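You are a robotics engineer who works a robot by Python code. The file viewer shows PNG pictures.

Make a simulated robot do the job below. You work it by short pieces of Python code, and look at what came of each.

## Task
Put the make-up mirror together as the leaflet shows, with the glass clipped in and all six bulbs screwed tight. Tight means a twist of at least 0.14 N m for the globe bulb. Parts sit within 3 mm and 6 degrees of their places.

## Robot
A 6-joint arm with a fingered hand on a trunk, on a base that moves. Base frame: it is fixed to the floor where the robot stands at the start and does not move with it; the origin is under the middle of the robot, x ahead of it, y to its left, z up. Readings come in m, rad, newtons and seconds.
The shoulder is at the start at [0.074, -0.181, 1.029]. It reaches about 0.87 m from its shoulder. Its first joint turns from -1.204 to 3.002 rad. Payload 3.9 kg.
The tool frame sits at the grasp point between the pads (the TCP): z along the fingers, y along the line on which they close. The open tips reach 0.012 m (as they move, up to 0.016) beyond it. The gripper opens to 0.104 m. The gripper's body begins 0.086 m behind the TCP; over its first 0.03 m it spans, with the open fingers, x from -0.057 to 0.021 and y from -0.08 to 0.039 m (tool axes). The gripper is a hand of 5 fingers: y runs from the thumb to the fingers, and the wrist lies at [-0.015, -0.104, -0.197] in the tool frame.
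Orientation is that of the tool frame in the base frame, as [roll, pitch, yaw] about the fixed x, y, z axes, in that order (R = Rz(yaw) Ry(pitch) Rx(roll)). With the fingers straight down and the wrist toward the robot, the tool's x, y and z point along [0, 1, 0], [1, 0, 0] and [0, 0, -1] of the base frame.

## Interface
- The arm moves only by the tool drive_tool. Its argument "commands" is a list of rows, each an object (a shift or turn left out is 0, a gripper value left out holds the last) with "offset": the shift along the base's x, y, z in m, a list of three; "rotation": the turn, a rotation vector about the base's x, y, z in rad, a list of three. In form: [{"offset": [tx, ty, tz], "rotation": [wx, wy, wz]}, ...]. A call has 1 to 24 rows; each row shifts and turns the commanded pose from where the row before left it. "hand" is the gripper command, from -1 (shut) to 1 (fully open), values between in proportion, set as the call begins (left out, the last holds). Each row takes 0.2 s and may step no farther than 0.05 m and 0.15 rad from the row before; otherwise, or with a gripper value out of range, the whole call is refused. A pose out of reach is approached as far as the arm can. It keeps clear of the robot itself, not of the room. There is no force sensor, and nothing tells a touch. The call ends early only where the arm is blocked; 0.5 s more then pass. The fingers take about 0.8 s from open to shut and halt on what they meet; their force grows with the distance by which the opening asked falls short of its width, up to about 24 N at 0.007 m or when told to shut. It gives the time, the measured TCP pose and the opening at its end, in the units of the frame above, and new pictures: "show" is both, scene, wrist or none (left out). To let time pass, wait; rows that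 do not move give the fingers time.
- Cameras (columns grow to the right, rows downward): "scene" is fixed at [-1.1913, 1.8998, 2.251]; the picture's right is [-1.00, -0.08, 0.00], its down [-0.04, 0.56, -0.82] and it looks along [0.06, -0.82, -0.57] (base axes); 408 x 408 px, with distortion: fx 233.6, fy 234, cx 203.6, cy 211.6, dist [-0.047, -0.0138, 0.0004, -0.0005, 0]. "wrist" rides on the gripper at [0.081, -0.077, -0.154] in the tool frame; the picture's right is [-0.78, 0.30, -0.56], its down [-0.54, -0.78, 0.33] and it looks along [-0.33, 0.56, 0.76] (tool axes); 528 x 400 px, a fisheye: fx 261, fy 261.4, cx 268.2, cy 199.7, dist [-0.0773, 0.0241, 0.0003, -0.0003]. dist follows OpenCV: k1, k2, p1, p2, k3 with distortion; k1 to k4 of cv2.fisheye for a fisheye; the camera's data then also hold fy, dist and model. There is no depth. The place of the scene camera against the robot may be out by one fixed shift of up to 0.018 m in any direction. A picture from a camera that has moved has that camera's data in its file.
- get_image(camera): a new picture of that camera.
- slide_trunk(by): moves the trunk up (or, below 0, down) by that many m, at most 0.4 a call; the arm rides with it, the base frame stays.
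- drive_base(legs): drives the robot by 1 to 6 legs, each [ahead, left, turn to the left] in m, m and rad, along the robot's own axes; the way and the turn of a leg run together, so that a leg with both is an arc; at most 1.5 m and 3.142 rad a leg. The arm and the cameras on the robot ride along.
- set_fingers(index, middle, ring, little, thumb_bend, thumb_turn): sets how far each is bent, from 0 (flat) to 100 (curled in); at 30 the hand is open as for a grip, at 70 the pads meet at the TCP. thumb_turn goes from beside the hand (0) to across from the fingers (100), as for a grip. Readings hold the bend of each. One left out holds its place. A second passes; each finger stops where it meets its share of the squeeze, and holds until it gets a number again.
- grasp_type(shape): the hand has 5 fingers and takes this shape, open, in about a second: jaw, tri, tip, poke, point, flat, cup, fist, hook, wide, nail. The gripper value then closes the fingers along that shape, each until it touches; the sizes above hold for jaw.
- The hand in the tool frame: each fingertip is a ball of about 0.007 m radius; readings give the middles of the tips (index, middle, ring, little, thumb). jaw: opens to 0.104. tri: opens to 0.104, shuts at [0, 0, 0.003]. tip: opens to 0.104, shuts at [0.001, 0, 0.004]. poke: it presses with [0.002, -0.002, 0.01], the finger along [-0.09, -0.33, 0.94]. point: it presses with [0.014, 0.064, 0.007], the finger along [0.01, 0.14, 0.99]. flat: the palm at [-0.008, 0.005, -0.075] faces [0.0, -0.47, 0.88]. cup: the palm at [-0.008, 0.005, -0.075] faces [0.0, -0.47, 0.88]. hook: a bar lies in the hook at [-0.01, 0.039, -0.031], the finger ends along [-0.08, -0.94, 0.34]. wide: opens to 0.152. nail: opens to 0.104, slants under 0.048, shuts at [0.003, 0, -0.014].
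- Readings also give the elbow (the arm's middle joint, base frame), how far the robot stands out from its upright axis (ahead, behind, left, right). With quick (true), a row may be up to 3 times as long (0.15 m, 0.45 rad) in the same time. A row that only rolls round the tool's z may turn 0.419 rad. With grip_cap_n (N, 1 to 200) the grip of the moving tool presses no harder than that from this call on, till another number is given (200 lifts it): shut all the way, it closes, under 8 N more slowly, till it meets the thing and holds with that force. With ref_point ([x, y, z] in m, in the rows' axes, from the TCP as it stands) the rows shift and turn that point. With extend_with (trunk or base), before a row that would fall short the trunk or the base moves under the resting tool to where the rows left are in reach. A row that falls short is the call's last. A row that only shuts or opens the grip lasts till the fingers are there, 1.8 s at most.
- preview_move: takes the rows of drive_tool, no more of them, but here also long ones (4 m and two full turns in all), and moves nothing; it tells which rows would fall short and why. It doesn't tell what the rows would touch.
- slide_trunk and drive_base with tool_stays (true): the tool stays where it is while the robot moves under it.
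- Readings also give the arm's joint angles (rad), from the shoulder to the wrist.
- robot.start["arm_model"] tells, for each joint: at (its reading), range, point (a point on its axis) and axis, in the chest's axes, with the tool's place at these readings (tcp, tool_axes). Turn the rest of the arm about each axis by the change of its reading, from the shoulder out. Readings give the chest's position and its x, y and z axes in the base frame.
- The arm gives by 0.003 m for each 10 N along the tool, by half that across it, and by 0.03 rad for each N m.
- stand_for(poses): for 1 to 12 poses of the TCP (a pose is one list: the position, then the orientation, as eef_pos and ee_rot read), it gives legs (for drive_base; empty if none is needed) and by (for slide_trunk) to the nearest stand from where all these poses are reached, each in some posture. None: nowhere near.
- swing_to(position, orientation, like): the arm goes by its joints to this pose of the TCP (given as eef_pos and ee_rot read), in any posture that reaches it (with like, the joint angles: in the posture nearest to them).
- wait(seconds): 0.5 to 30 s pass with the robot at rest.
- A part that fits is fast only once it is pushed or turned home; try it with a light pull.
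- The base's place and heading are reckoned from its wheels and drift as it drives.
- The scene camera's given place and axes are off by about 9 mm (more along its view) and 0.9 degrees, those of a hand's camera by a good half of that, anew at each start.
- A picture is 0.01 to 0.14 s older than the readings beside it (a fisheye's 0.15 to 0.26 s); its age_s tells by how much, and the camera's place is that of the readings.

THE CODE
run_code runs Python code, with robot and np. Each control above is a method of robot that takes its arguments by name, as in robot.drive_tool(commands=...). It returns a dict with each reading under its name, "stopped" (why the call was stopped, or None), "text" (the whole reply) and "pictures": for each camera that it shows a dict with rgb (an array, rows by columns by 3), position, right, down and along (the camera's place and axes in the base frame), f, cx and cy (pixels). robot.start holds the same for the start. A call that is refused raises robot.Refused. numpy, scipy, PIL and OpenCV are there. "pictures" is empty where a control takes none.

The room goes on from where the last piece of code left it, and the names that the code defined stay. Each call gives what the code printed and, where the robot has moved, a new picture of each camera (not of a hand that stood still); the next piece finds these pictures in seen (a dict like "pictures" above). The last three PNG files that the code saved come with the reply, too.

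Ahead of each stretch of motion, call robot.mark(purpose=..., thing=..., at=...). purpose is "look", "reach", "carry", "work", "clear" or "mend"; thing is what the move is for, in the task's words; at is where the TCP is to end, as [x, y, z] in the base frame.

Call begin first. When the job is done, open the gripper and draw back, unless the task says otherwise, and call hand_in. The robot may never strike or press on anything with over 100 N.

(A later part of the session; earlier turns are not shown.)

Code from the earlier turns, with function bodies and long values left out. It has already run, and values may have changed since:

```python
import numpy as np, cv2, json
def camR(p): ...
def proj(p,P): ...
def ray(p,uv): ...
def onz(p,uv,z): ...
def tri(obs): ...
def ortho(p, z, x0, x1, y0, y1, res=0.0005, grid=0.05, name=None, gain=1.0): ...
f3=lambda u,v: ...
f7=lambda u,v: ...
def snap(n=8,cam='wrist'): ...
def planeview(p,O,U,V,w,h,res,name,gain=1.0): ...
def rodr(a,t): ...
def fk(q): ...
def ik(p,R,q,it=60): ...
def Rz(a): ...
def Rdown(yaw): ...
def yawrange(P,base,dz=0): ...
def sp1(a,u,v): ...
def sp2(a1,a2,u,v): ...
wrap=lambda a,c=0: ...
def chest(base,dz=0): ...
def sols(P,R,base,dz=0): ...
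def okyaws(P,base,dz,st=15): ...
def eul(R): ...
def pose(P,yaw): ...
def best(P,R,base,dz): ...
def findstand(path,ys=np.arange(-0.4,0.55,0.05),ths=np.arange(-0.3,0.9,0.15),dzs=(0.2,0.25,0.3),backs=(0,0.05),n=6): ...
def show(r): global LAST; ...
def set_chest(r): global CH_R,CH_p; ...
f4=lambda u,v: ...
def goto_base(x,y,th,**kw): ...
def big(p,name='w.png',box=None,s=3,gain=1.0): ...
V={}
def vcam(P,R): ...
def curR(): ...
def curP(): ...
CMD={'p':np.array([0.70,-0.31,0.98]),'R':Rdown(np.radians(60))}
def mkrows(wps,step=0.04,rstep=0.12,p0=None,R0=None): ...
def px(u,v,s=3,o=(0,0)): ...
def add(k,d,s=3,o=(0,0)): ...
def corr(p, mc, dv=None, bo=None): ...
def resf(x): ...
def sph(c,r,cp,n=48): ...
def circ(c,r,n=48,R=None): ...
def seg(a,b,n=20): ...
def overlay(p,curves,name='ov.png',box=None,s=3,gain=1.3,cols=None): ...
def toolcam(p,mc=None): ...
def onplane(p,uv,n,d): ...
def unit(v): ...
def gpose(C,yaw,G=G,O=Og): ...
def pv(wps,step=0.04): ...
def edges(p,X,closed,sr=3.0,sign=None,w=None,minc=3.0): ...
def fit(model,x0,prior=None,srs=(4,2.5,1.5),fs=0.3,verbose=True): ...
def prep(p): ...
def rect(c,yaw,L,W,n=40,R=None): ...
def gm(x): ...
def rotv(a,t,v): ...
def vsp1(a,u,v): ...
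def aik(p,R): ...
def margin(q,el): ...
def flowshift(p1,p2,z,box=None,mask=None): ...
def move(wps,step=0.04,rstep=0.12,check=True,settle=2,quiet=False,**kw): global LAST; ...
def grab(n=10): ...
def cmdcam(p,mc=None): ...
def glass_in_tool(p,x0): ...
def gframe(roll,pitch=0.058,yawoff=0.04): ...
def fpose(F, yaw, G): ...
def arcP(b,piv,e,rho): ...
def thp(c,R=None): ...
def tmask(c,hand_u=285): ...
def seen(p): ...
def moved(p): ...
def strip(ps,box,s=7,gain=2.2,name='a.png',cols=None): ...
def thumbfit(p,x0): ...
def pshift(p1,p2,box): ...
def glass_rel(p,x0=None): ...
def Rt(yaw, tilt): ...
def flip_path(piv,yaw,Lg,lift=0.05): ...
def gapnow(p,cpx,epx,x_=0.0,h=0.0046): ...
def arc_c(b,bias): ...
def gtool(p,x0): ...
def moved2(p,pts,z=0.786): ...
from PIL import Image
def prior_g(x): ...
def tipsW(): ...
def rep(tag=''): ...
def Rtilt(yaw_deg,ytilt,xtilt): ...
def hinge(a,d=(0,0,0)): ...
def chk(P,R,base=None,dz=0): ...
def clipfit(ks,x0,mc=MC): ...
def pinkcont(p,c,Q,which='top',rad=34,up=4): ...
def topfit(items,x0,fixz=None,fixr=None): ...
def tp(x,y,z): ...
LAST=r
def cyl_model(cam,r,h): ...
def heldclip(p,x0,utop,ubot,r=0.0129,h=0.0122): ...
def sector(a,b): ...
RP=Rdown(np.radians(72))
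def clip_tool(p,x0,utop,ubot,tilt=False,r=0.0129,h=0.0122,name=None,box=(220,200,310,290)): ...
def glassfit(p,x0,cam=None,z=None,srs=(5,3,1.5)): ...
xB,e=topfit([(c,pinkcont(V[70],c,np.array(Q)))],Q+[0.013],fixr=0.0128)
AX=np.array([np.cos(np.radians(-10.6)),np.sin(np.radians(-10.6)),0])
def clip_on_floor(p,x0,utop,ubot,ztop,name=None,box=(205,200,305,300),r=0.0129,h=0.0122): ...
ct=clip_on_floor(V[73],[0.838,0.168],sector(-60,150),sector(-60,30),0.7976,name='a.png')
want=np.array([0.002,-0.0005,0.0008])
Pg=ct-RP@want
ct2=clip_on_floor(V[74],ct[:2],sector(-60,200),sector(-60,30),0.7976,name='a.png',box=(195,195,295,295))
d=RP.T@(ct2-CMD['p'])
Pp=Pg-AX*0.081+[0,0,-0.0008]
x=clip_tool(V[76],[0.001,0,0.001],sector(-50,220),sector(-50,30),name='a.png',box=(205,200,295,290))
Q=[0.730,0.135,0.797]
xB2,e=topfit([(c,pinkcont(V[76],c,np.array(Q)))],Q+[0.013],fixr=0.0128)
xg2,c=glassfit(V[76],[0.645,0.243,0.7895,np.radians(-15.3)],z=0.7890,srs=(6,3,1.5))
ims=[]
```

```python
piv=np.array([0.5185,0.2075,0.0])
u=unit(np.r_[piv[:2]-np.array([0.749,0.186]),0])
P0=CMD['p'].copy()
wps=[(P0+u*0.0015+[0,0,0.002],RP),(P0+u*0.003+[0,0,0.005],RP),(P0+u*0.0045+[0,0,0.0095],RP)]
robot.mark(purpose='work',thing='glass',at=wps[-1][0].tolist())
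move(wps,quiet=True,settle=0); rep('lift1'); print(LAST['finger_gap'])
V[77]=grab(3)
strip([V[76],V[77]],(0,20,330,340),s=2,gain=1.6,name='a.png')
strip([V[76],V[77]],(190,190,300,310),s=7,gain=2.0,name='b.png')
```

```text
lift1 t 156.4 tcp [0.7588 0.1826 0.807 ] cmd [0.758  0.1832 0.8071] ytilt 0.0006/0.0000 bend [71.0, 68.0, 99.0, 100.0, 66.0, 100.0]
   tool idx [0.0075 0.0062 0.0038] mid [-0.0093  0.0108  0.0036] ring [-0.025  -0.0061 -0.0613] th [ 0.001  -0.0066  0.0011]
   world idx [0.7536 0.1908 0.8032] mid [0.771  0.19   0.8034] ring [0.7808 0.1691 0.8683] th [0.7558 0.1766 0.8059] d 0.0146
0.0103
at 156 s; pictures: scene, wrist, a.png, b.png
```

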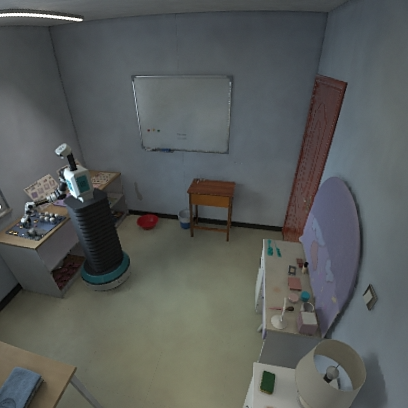

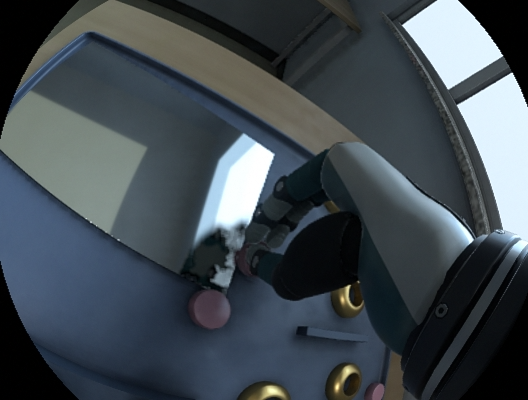

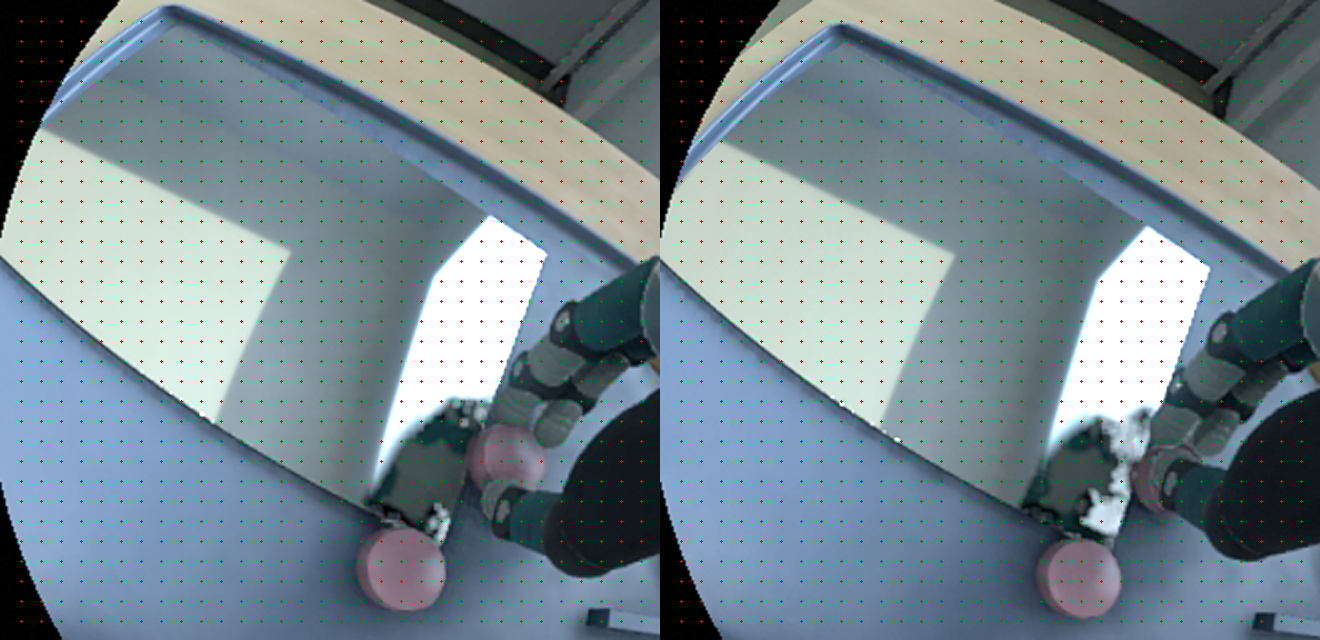

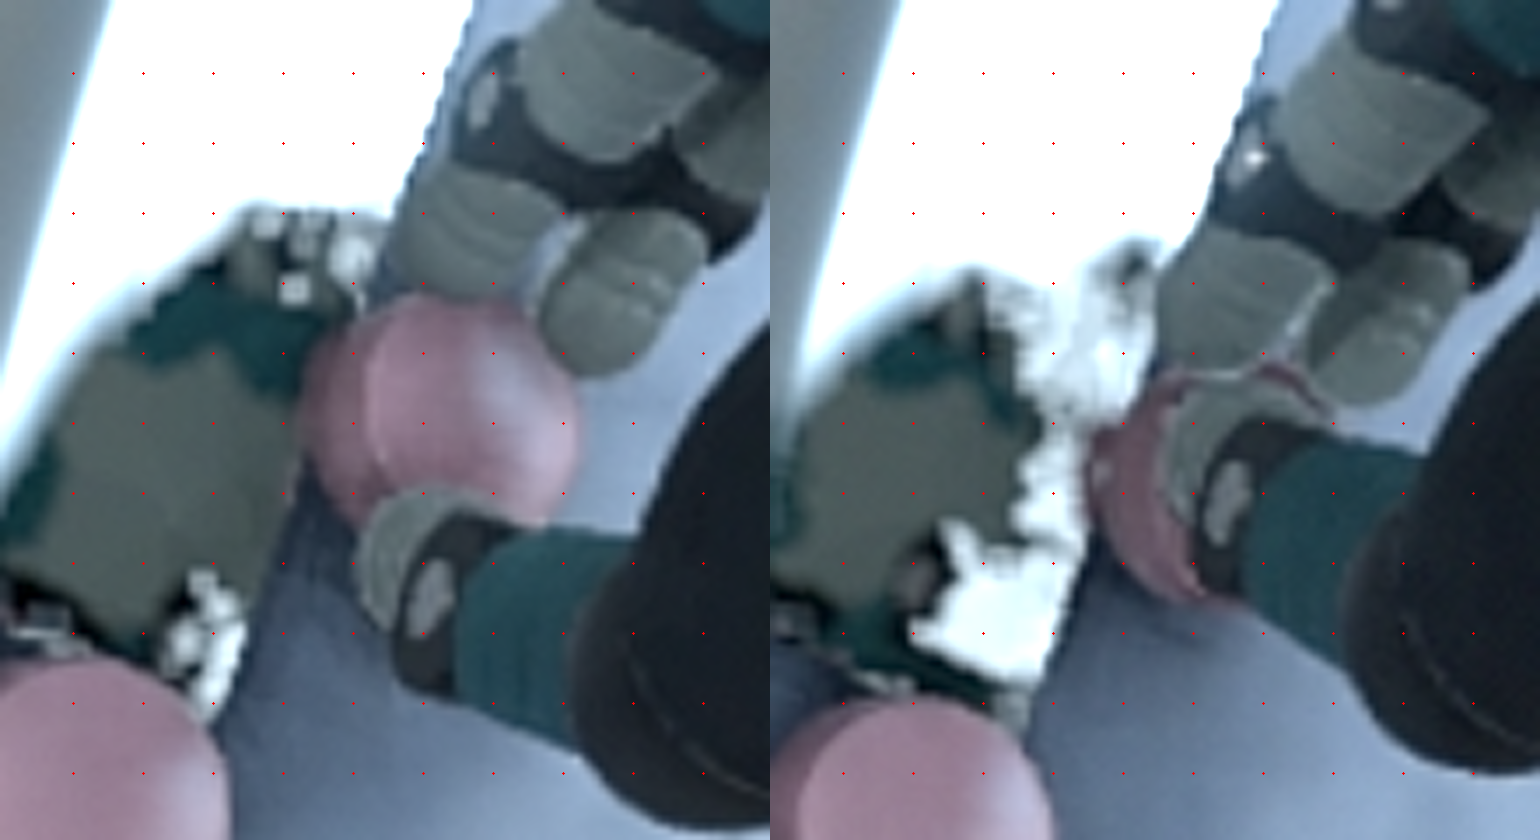

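```python
RP=Rdown(np.radians(66))
robot.mark(purpose='mend',thing='clip (as a pusher for the glass)',at=[0.760,0.183,0.7968])
move([(np.array([0.7605,0.183,0.807]),RP)],quiet=True,settle=3,hand=-0.16); rep('open'); print(LAST['finger_gap'])
V[78]=grab(8)
ct=clip_on_floor(V[78],[0.757,0.183],sector(0,359),sector(-70,30),0.7976,name='a.png',box=(195,200,305,310)); print(ct,RP.T@(ct-CMD['p']))
xg2,c=glassfit(V[78],xg2-[0.003,0,0,0],z=0.7890,srs=(5,3,1.5)); print(xg2,np.degrees(xg2[3]))
Q=[0.721,0.138,0.797]; xB2,e=topfit([(c,pinkcont(V[78],c,np.array(Q),rad=26))],Q+[0.013],fixr=0.0128); print('B',xB2,e)
ortho(c,0.788,0.50,0.86,0.06,0.38,res=0.0004,grid=0.02,name='o.png',gain=1.6)
```

```text
open t 157.7 tcp [0.7623 0.184  0.806 ] cmd [0.7605 0.183  0.807 ] ytilt 0.0006/0.0000 bend [53.0, 53.0, 95.0, 96.0, 51.0, 100.0]
   tool idx [0.0086 0.0297 0.0035] mid [-0.0089  0.0295  0.0041] ring [-0.0249 -0.0068 -0.0556] th [ 0.0001 -0.032   0.003 ]
   world idx [0.7664 0.2147 0.8025] mid [0.7823 0.2074 0.8019] ring [0.7825 0.1676 0.8615] th [0.7493 0.1548 0.803 ] d 0.0623
0.0456
fit n 27 med px 0.259 inl 0.78
[0.7606 0.1842 0.7976] [0.0004 0.0012 0.0094]
fit n 83 med px 0.377 inl 0.58
[ 0.6447  0.2439  0.7879 -0.2692] -15.42203867879709
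B [0.7277 0.1345 0.799  0.013 ] 0.18537346606960386
at 158 s; pictures: scene, wrist, a.png, o.png
```

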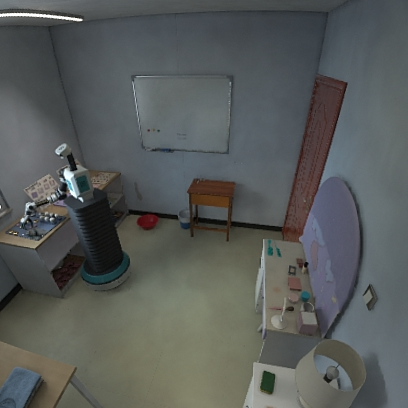

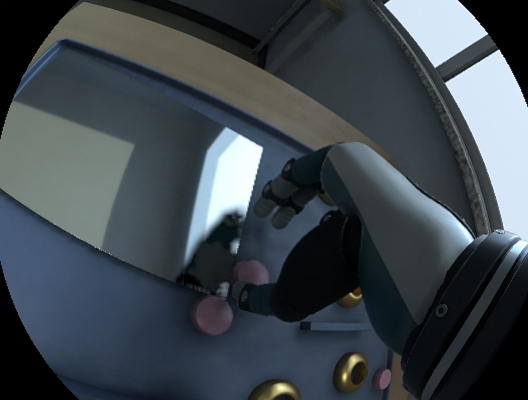

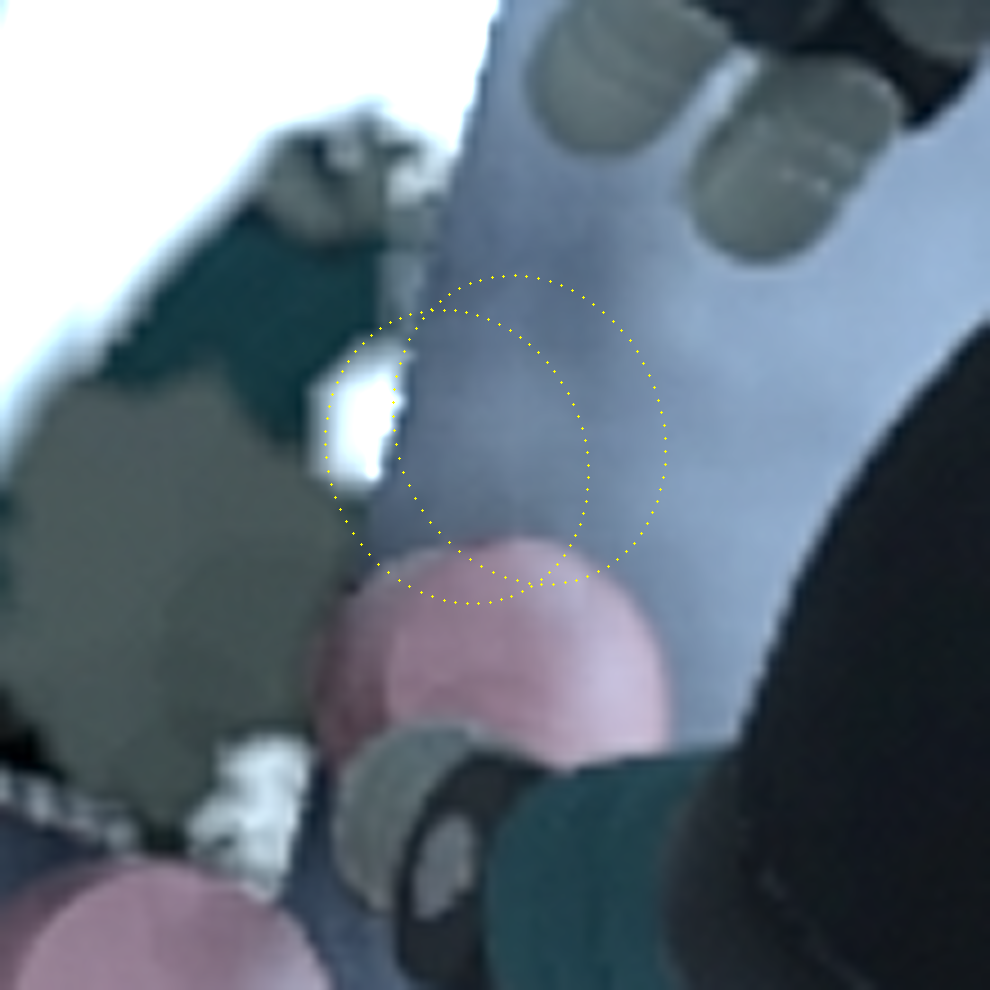

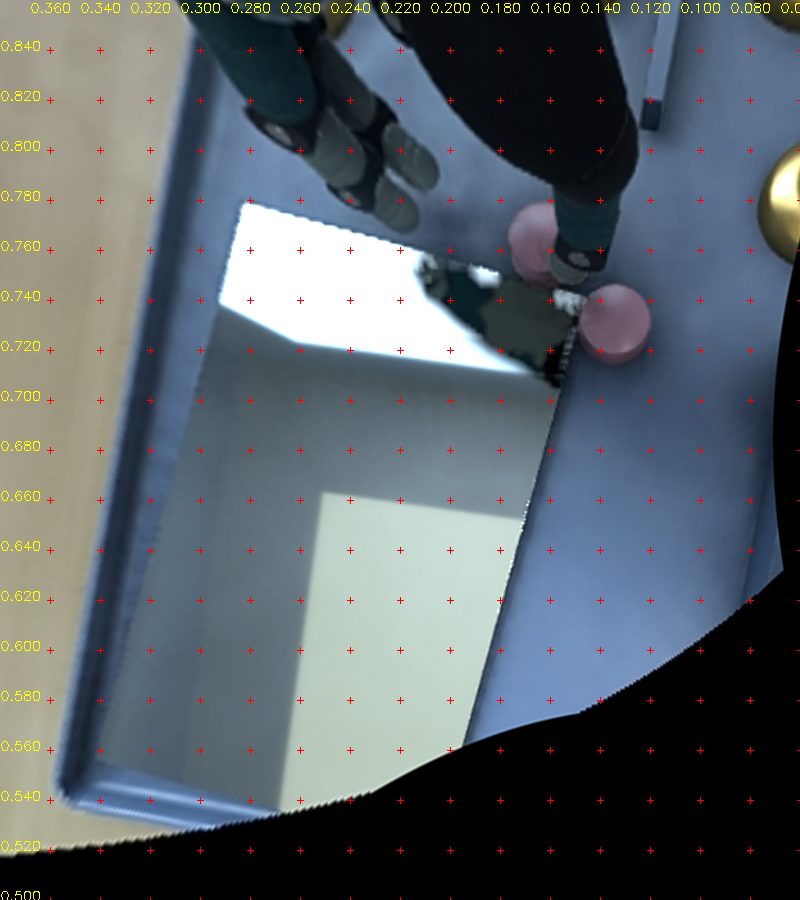

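```python
ct=clip_on_floor(V[78],[0.760,0.163],sector(-20,200),sector(-30,30),0.7976,name='a.png',box=(195,220,305,330)); print(ct)
RG=Rdown(np.radians(76))
want=np.array([0.0012,-0.0005,-0.001])
Pg=ct-RG@want; Pg[2]=0.7966; print(Pg)
move([(np.r_[Pg[:2],0.809],RG)],quiet=True,settle=1,hand=-0.26,step=0.012)
move([(Pg,RG)],quiet=True,settle=2,step=0.007); rep('down')
V[79]=grab(8)
ct2=clip_on_floor(V[79],ct[:2],sector(-40,220),sector(-40,30),0.7976,name='b.png',box=(195,195,305,305)); print(ct2,RG.T@(ct2-CMD['p']))
```

```text
fit n 39 med px 0.134 inl 0.95
[0.7594 0.1619 0.7976]
[0.7606 0.1621 0.7966]
down t 159.8 tcp [0.7601 0.1631 0.7978] cmd [0.7606 0.1621 0.7966] ytilt 0.0016/0.0000 bend [55.0, 55.0, 95.0, 96.0, 56.0, 100.0]
   tool idx [0.009  0.0258 0.0043] mid [-0.0092  0.0258  0.0041] ring [-0.0249 -0.0076 -0.0551] th [ 0.0003 -0.0272  0.0037]
   world idx [0.7577 0.1903 0.7936] mid [0.7753 0.1859 0.7937] ring [0.7825 0.1495 0.8528] th [0.7532 0.1368 0.7941] d 0.0537
fit n 65 med px 0.237 inl 0.86
[0.7598 0.1623 0.7976] [ 0.0009 -0.     -0.001 ]
at 160 s; pictures: scene, wrist, a.png, b.png
```

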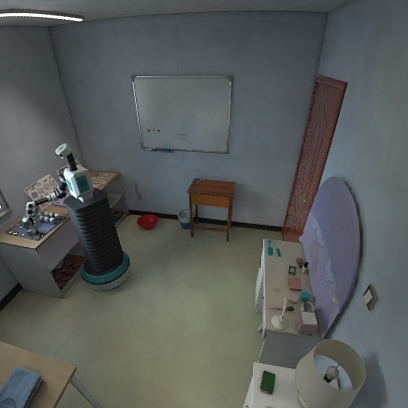

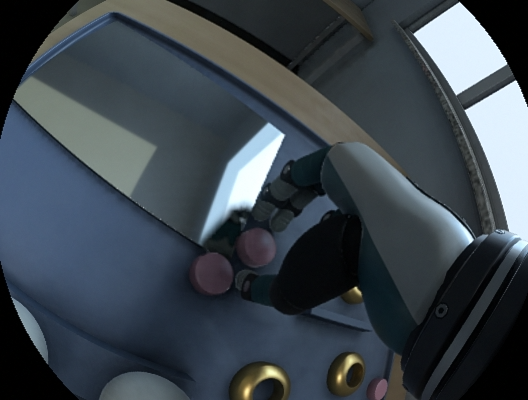

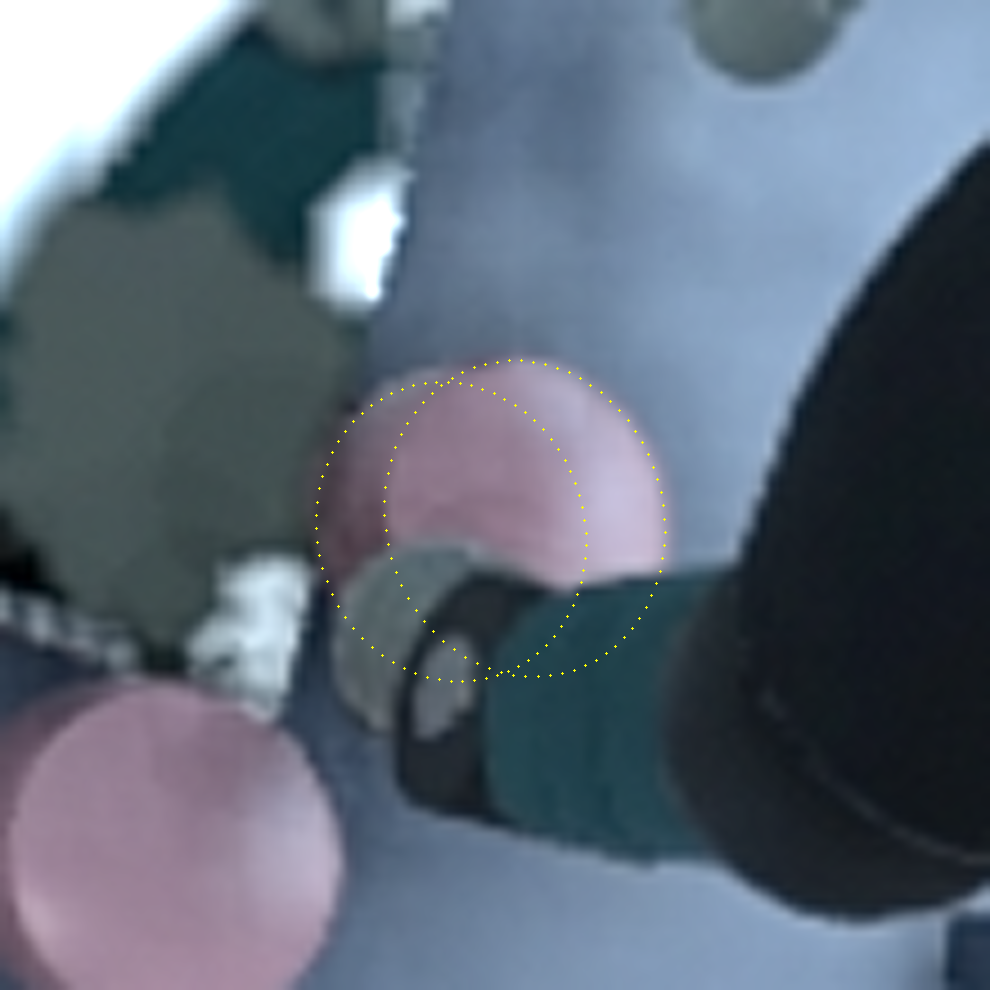

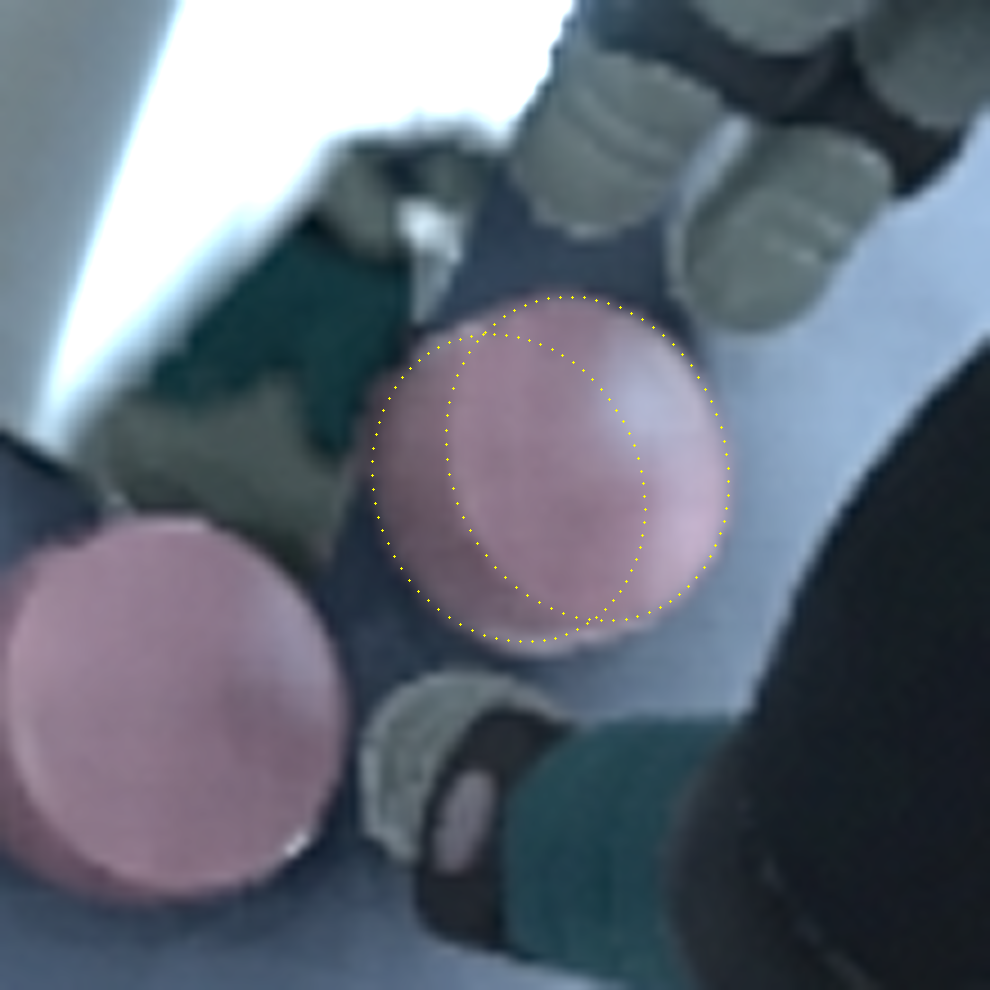

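```python
Pg=np.array([0.7606,0.1621,0.7956])
move([(Pg,RG)],quiet=True,settle=1)
move([(Pg,RG)],quiet=True,settle=2,hand=-1,grip_cap_n=18); rep('closed'); print(LAST['finger_gap'])
V[80]=grab(6)
AXg=np.array([np.cos(-0.267),np.sin(-0.267),0]); LYg=np.array([-AXg[1],AXg[0],0])
RP=Rdown(np.radians(67))
Pq=Pg+LYg*0.014+AXg*0.001
robot.mark(purpose='work',thing='glass',at=Pq.tolist())
move([(Pq,RP)],quiet=True,settle=2,step=0.008); rep('slid'); print(LAST['finger_gap'])
V[81]=grab(6)
strip([V[79],V[80],V[81]],(205,195,295,300),s=6,gain=2.0,name='b.png')
for k in (80,81): print(clip_tool(V[k],[0.001,0,-0.002],sector(-50,220),sector(-40,30)))
```

```text
closed t 161.7 tcp [0.7625 0.1632 0.7954] cmd [0.7606 0.1621 0.7956] ytilt 0.0006/0.0000 bend [62.0, 63.0, 97.0, 98.0, 62.0, 100.0]
   tool idx [0.0086 0.018  0.0047] mid [-0.0096  0.0157  0.0039] ring [-0.0252 -0.0072 -0.0583] th [ 0.001  -0.0186  0.0036]
   world idx [0.7586 0.1828 0.7907] mid [0.7756 0.1761 0.7915] ring [0.7853 0.15   0.8536] th [0.757  0.1454 0.7918] d 0.0374
0.0205
slid t 162.8 tcp [0.7669 0.1772 0.7957] cmd [0.7653 0.1753 0.7956] ytilt 0.0036/0.0000 bend [62.0, 64.0, 100.0, 100.0, 62.0, 100.0]
   tool idx [0.0086 0.018  0.0047] mid [-0.0086  0.0153  0.004 ] ring [-0.0245 -0.005  -0.065 ] th [-0.0002 -0.0187  0.003 ]
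   world idx [0.7659 0.1971 0.7911] mid [0.7808 0.188  0.7918] ring [0.7875 0.1629 0.8607] th [0.7598 0.1599 0.7926] d 0.0378
0.0195
fit n 67 med px 0.135 inl 0.88
[ 0.0018 -0.0005 -0.0009  0.      0.    ]
fit n 69 med px 0.275 inl 0.88
[0.0007 0.0024 0.0026 0.     0.    ]
at 163 s; pictures: scene, wrist, b.png
```

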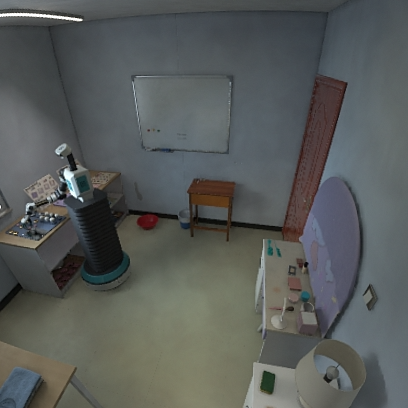

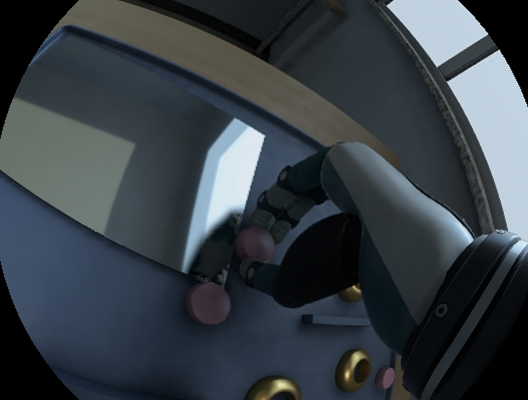

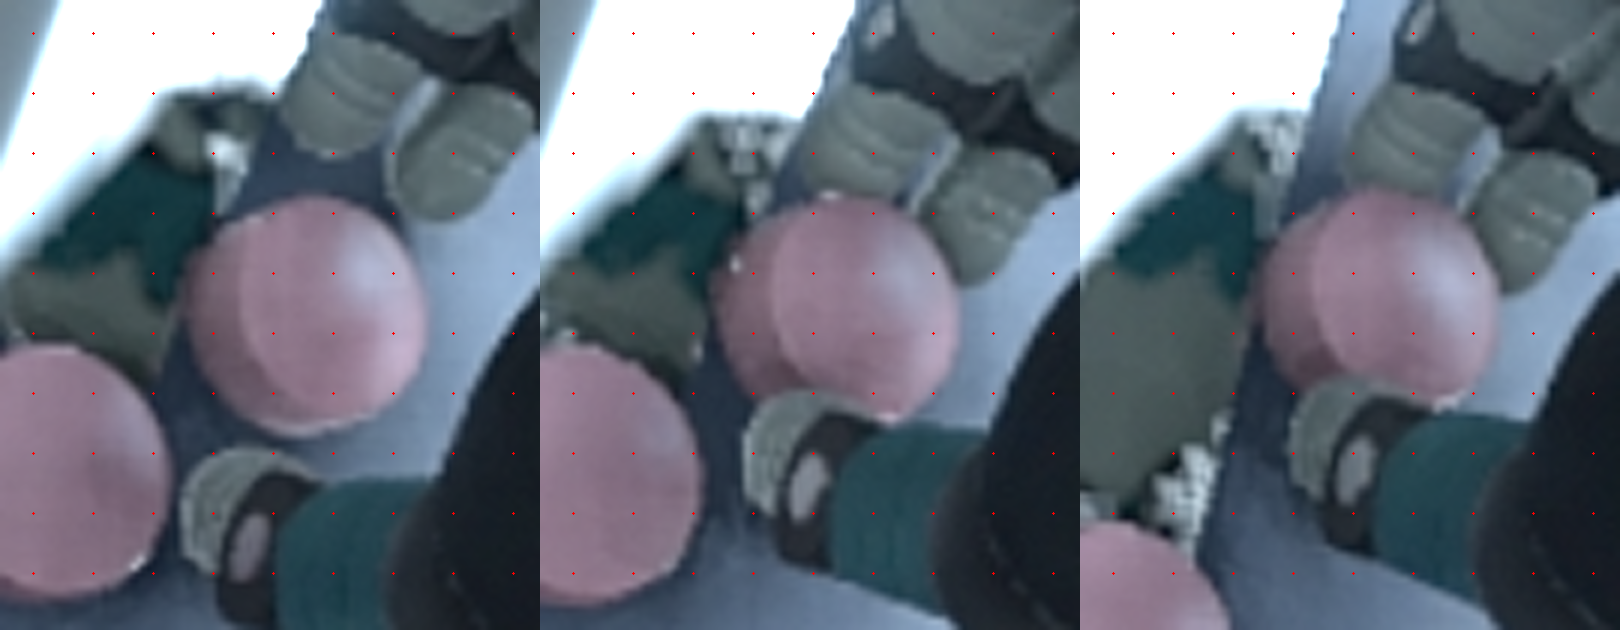

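```python
piv=np.array([0.517,0.207,0.0])
u=unit(np.r_[piv[:2]-np.array([0.751,0.179]),0])
P0=CMD['p'].copy()
wps=[(P0+u*a+[0,0,z],RP) for a,z in ((0.003,-0.0005),(0.0058,-0.0005),(0.0072,0.0012),(0.0086,0.004),(0.0098,0.008))]
move(wps,quiet=True,settle=0); rep('lift1'); print(LAST['finger_gap'])
V[82]=grab(3)
strip([V[81],V[82]],(0,20,330,340),s=2,gain=1.6,name='a.png')
strip([V[81],V[82]],(190,190,300,310),s=7,gain=2.0,name='b.png')
```

```text
lift1 t 164.3 tcp [0.757  0.177  0.8027] cmd [0.7555 0.1765 0.8036] ytilt 0.0036/0.0000 bend [66.0, 63.0, 100.0, 100.0, 64.0, 100.0]
   tool idx [0.008  0.0151 0.003 ] mid [-0.0089  0.0146  0.005 ] ring [-0.0266 -0.0043 -0.0649] th [ 0.0001 -0.0117  0.0017]
   world idx [0.7554 0.194  0.7997] mid [0.7709 0.1871 0.7978] ring [0.7797 0.1626 0.8676] th [0.7524 0.1662 0.801 ] d 0.028
0.0163
at 164 s; pictures: scene, wrist, a.png, b.png
```

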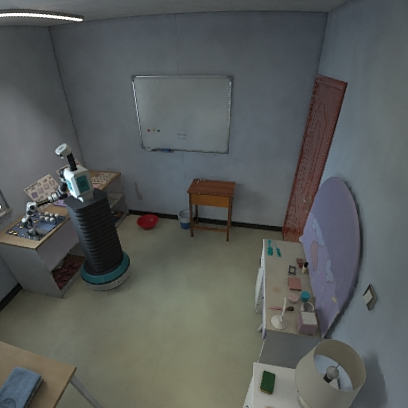

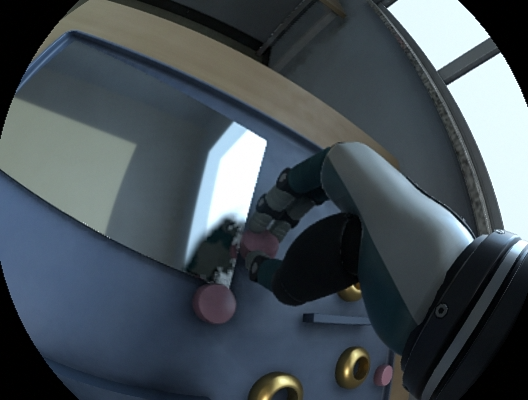

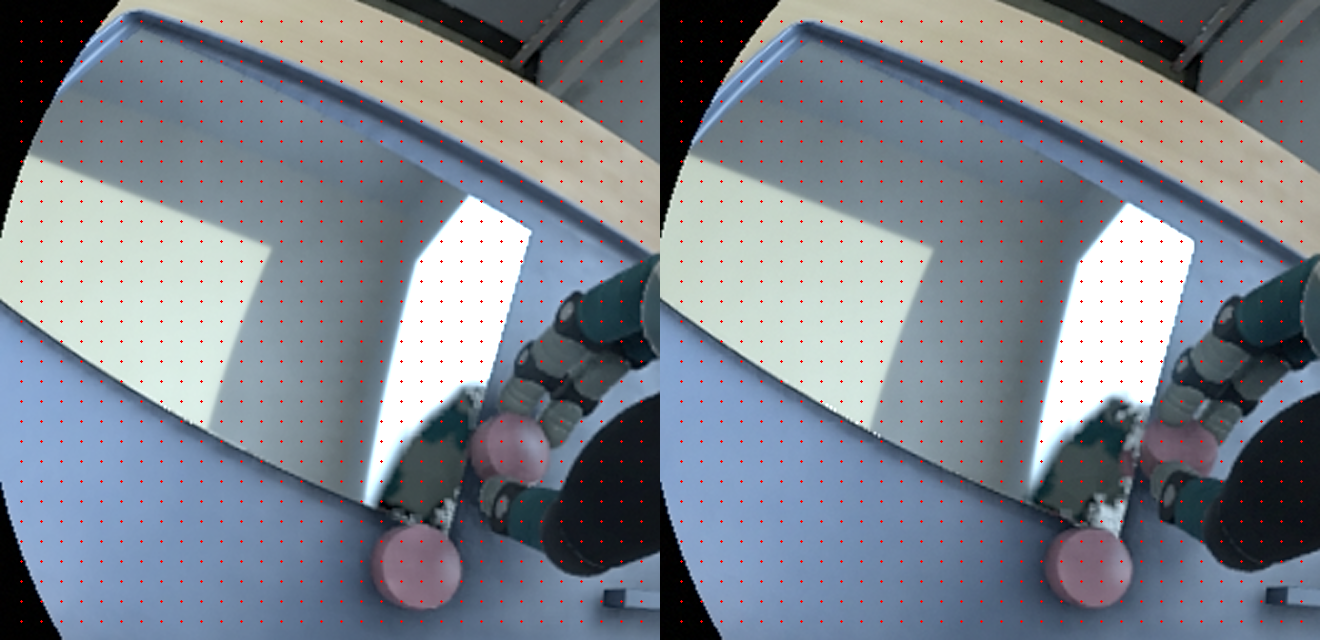

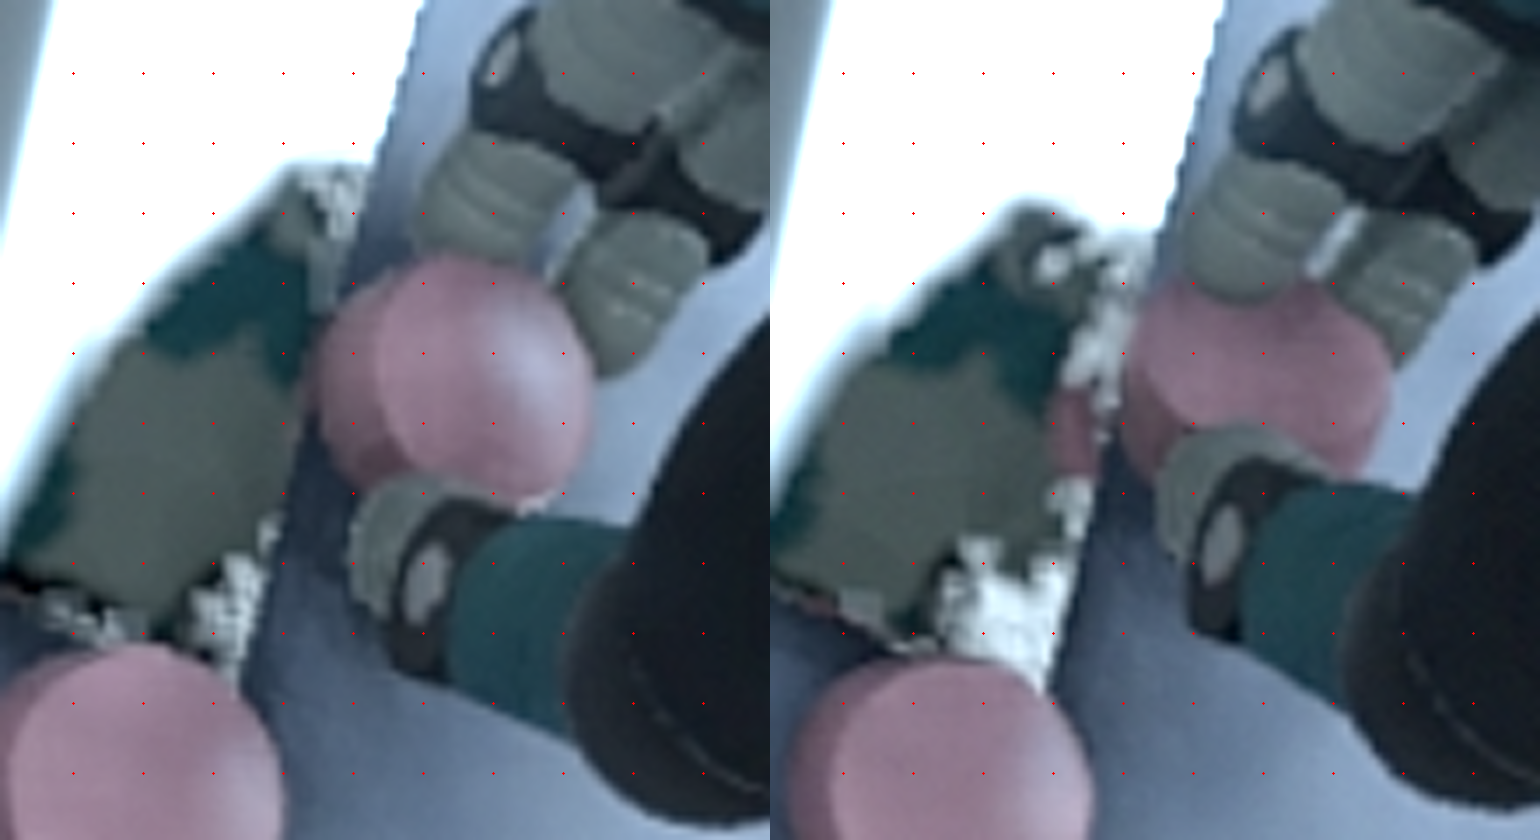

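```python
P0=CMD['p'].copy()
Pd=P0-u*0.016+[0,0,-0.005]
robot.mark(purpose='mend',thing='clip',at=Pd.tolist())
move([(P0-u*0.008,RP),(Pd,RP)],quiet=True,settle=1)
V[83]=grab(4)
move([(Pd,RP)],quiet=True,settle=3,hand=-0.05); rep('open')
V[84]=grab(6)
strip([V[83],V[84]],(180,170,320,320),s=5,gain=2.0,name='b.png')
big(V[8],'a.png',box=(250,110,370,240),s=8,gain=2.2)
big(V[65],'o.png',box=(250,110,370,240),s=8,gain=2.2)
print(V[8].get('tips'),V[65]['tips'])
```

```text
open t 167.2 tcp [0.7735 0.1758 0.7981] cmd [0.7714 0.1746 0.7986] ytilt -0.0046/0.0000 bend [51.0, 51.0, 95.0, 96.0, 50.0, 100.0]
   tool idx [0.0088 0.0325 0.0041] mid [-0.0087  0.0317  0.0041] ring [-0.0257 -0.0075 -0.0563] th [ 0.0004 -0.0329  0.0028]
   world idx [0.7783 0.2091 0.7938] mid [0.794  0.2014 0.7939] ring [0.7942 0.159  0.8545] th [0.7601 0.1457 0.7955] d 0.066
[[ 0.0058  0.0816 -0.0147]
 [-0.0109  0.0827 -0.0128]
 [-0.027   0.084  -0.0175]
 [-0.0466  0.0778 -0.0384]
 [ 0.0011 -0.0749 -0.0062]] [[ 0.0089  0.0584  0.0024]
 [-0.0097  0.0541  0.0039]
 [-0.0254 -0.0079 -0.0512]
 [-0.0363 -0.0077 -0.061 ]
 [-0.0008 -0.06    0.0011]]
at 167 s; pictures: scene, wrist, b.png, a.png, o.png
```

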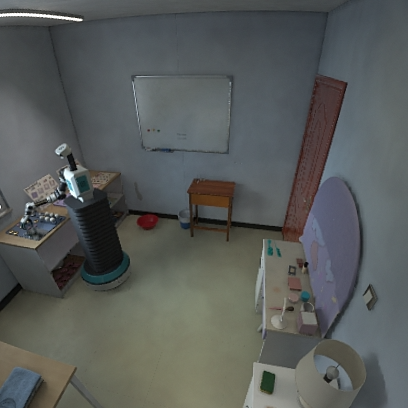

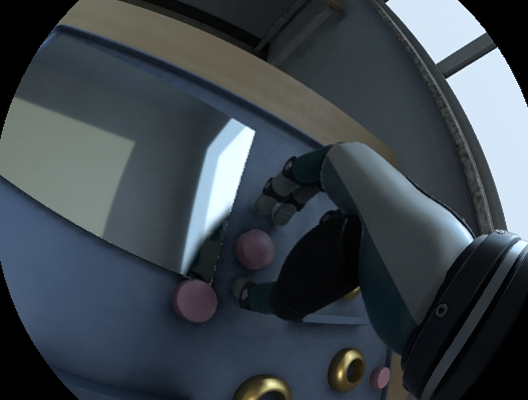

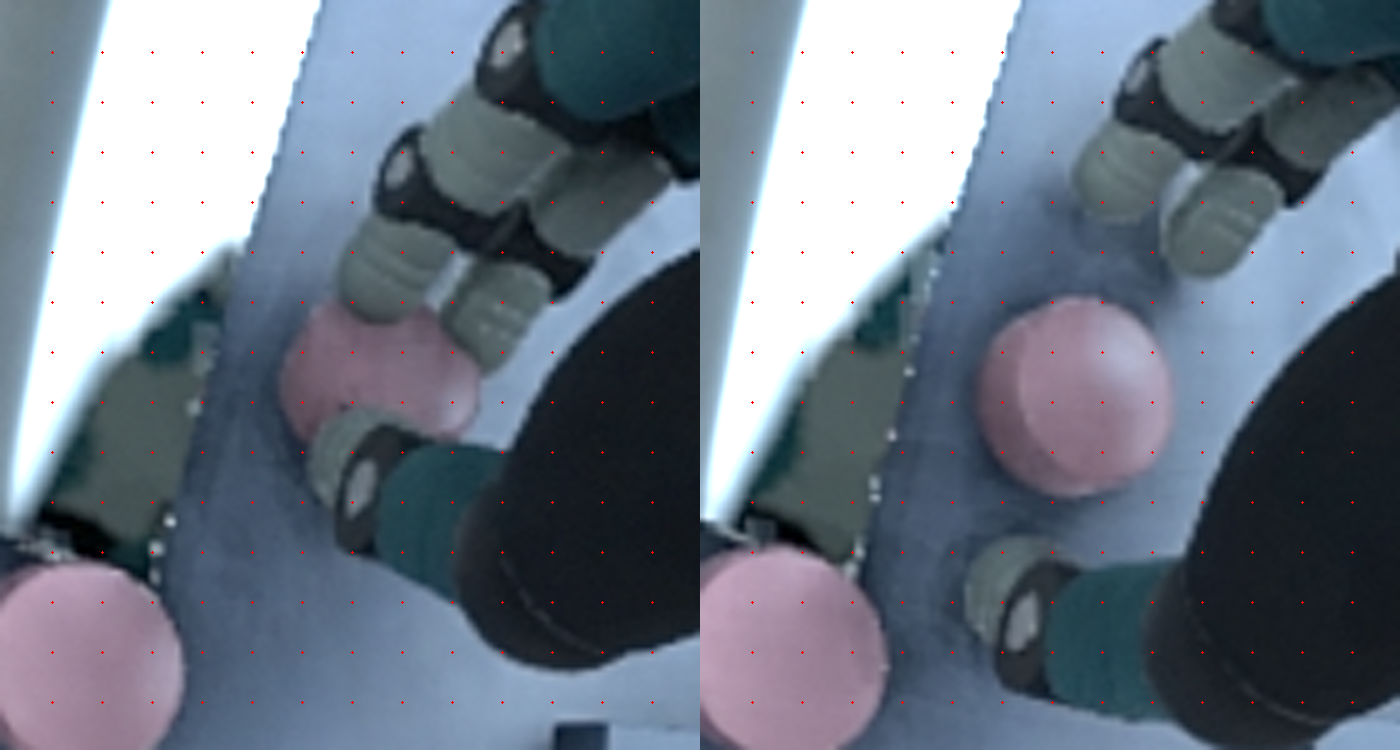

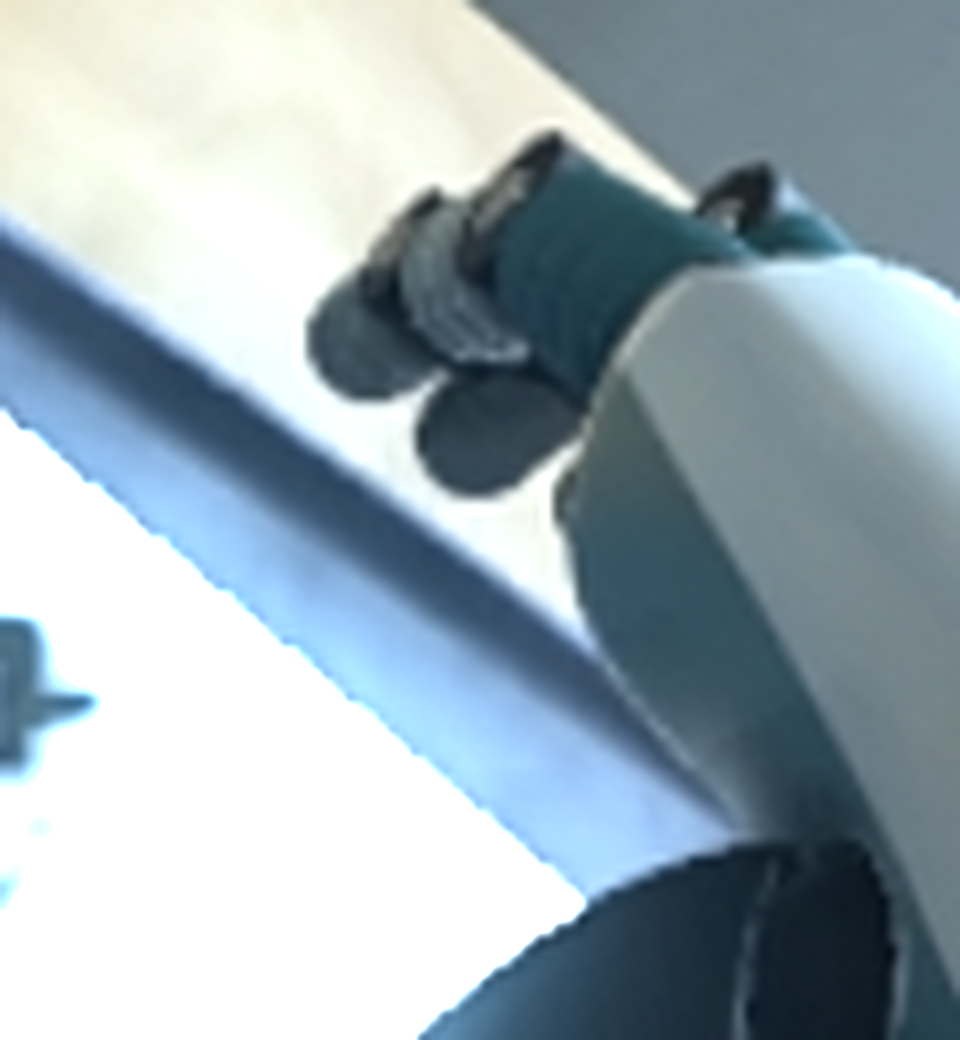

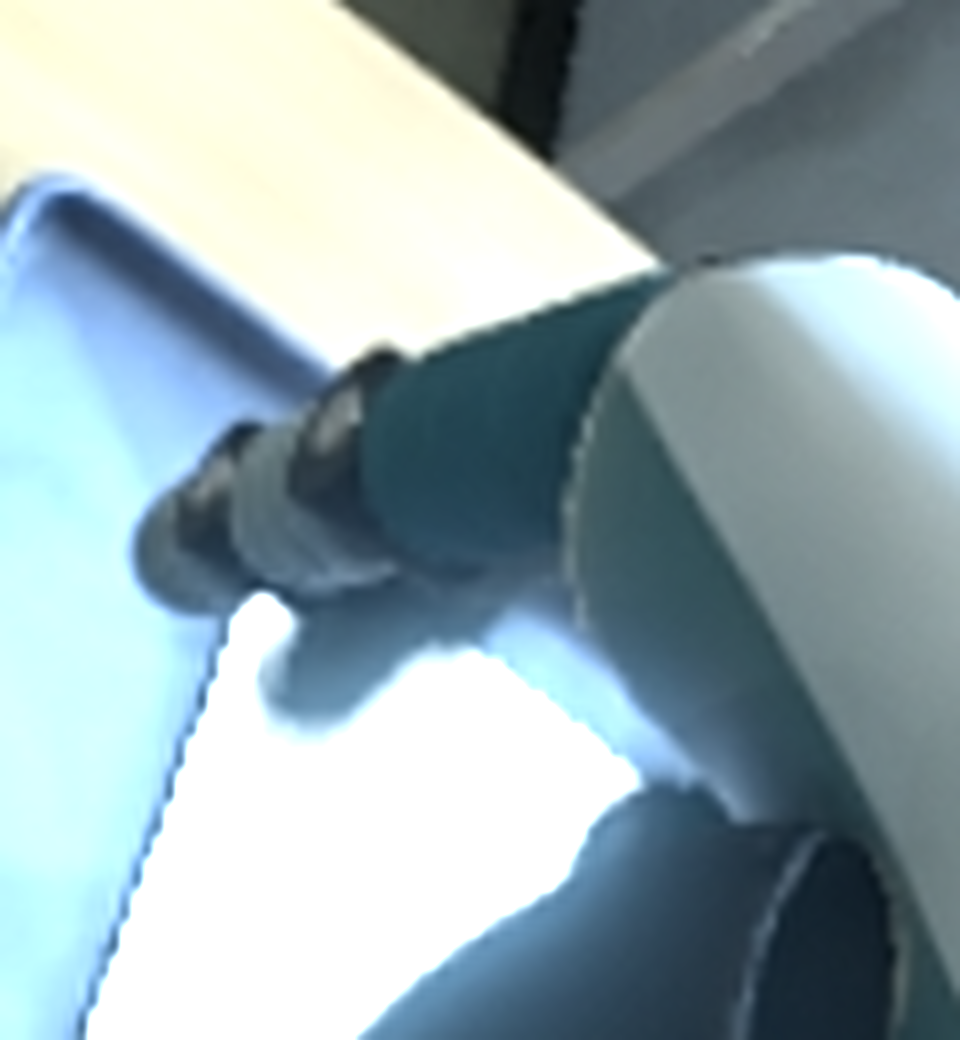

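```python
def onx(cam,uv,x):
    d=ray(cam,uv); d=np.atleast_2d(d)[0]; o=cam['position']; return o+d*(x-o[0])/d[0]
def fgeo(k,dip,pip,tip):
    cam=toolcam(V[k]); T=np.array(V[k]['tips'])[0]
    out=[]
    for off in (0.006,0.0075):
        D=onx(cam,dip,T[0]+off); P=onx(cam,pip,T[0]+off+0.001); C=onx(cam,tip,T[0])
        print(k,'off',off,'read',T[1:],'cap',C[1:].round(4),'DIP',D[1:].round(4),'PIP',P[1:].round(4),'slant(read) %.0f slant(cap) %.0f len %.4f mid %.4f'%(np.degrees(np.arctan2(D[1]-T[1],T[2]-D[2])),np.degrees(np.arctan2(D[1]-C[1],C[2]-D[2])),np.linalg.norm((D-T)[1:]),np.linalg.norm((P-D)[1:])))
fgeo(8,(300.4,140.0),(313.1,135.0),(296.0,152.9))
fgeo(65,(276.0,170.3),(291.3,162.8),(274.4,179.0))
fgeo(66,(170+575/6,170+140/6),(170+692/6,170+15/6),(170+542/6,170+272/6))
fgeo(60,(240+435/10,130+310/10),(240+587/10,130+262/10),(240+408/10,130+395/10))
fgeo(62,(240+410/10,130+355/10),(240+560/10,130+285/10),(240+372/10,130+463/10))
```

```text
8 off 0.006 read [ 0.0816 -0.0147] cap [ 0.0815 -0.0156] DIP [ 0.0834 -0.0277] PIP [ 0.0733 -0.0468] slant(read) 8 slant(cap) 9 len 0.0131 mid 0.0216
8 off 0.0075 read [ 0.0816 -0.0147] cap [ 0.0815 -0.0156] DIP [ 0.0795 -0.0308] PIP [ 0.0696 -0.0494] slant(read) -7 slant(cap) -8 len 0.0162 mid 0.0211
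65 off 0.006 read [0.0584 0.0024] cap [ 0.0574 -0.0004] DIP [ 0.0559 -0.0112] PIP [ 0.0487 -0.0342] slant(read) -10 slant(cap) -8 len 0.0139 mid 0.0240
65 off 0.0075 read [0.0584 0.0024] cap [ 0.0574 -0.0004] DIP [ 0.0525 -0.0149] PIP [ 0.0454 -0.0373] slant(read) -19 slant(cap) -19 len 0.0183 mid 0.0235
66 off 0.006 read [0.0263 0.004 ] cap [0.0215 0.0002] DIP [ 0.0341 -0.0087] PIP [ 0.0421 -0.0298] slant(read) 32 slant(cap) 55 len 0.0149 mid 0.0226
66 off 0.0075 read [0.0263 0.004 ] cap [0.0215 0.0002] DIP [ 0.0313 -0.0124] PIP [ 0.039 -0.033] slant(read) 17 slant(cap) 38 len 0.0171 mid 0.0220
60 off 0.006 read [ 0.07  -0.002] cap [ 0.0703 -0.0003] DIP [ 0.0673 -0.013 ] PIP [ 0.0556 -0.0371] slant(read) -14 slant(cap) -13 len 0.0113 mid 0.0268
60 off 0.0075 read [ 0.07  -0.002] cap [ 0.0703 -0.0003] DIP [ 0.0637 -0.0165] PIP [ 0.0523 -0.04  ] slant(read) -23 slant(cap) -22 len 0.0158 mid 0.0262
62 off 0.006 read [0.0619 0.0008] cap [0.0627 0.0009] DIP [ 0.0623 -0.0123] PIP [ 0.0544 -0.0349] slant(read) 2 slant(cap) -2 len 0.0131 mid 0.0239
62 off 0.0075 read [0.0619 0.0008] cap [0.0627 0.0009] DIP [ 0.0588 -0.0158] PIP [ 0.0511 -0.0379] slant(read) -10 slant(cap) -13 len 0.0168 mid 0.0234
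at 167 s; pictures: none, as the robot has not moved
```

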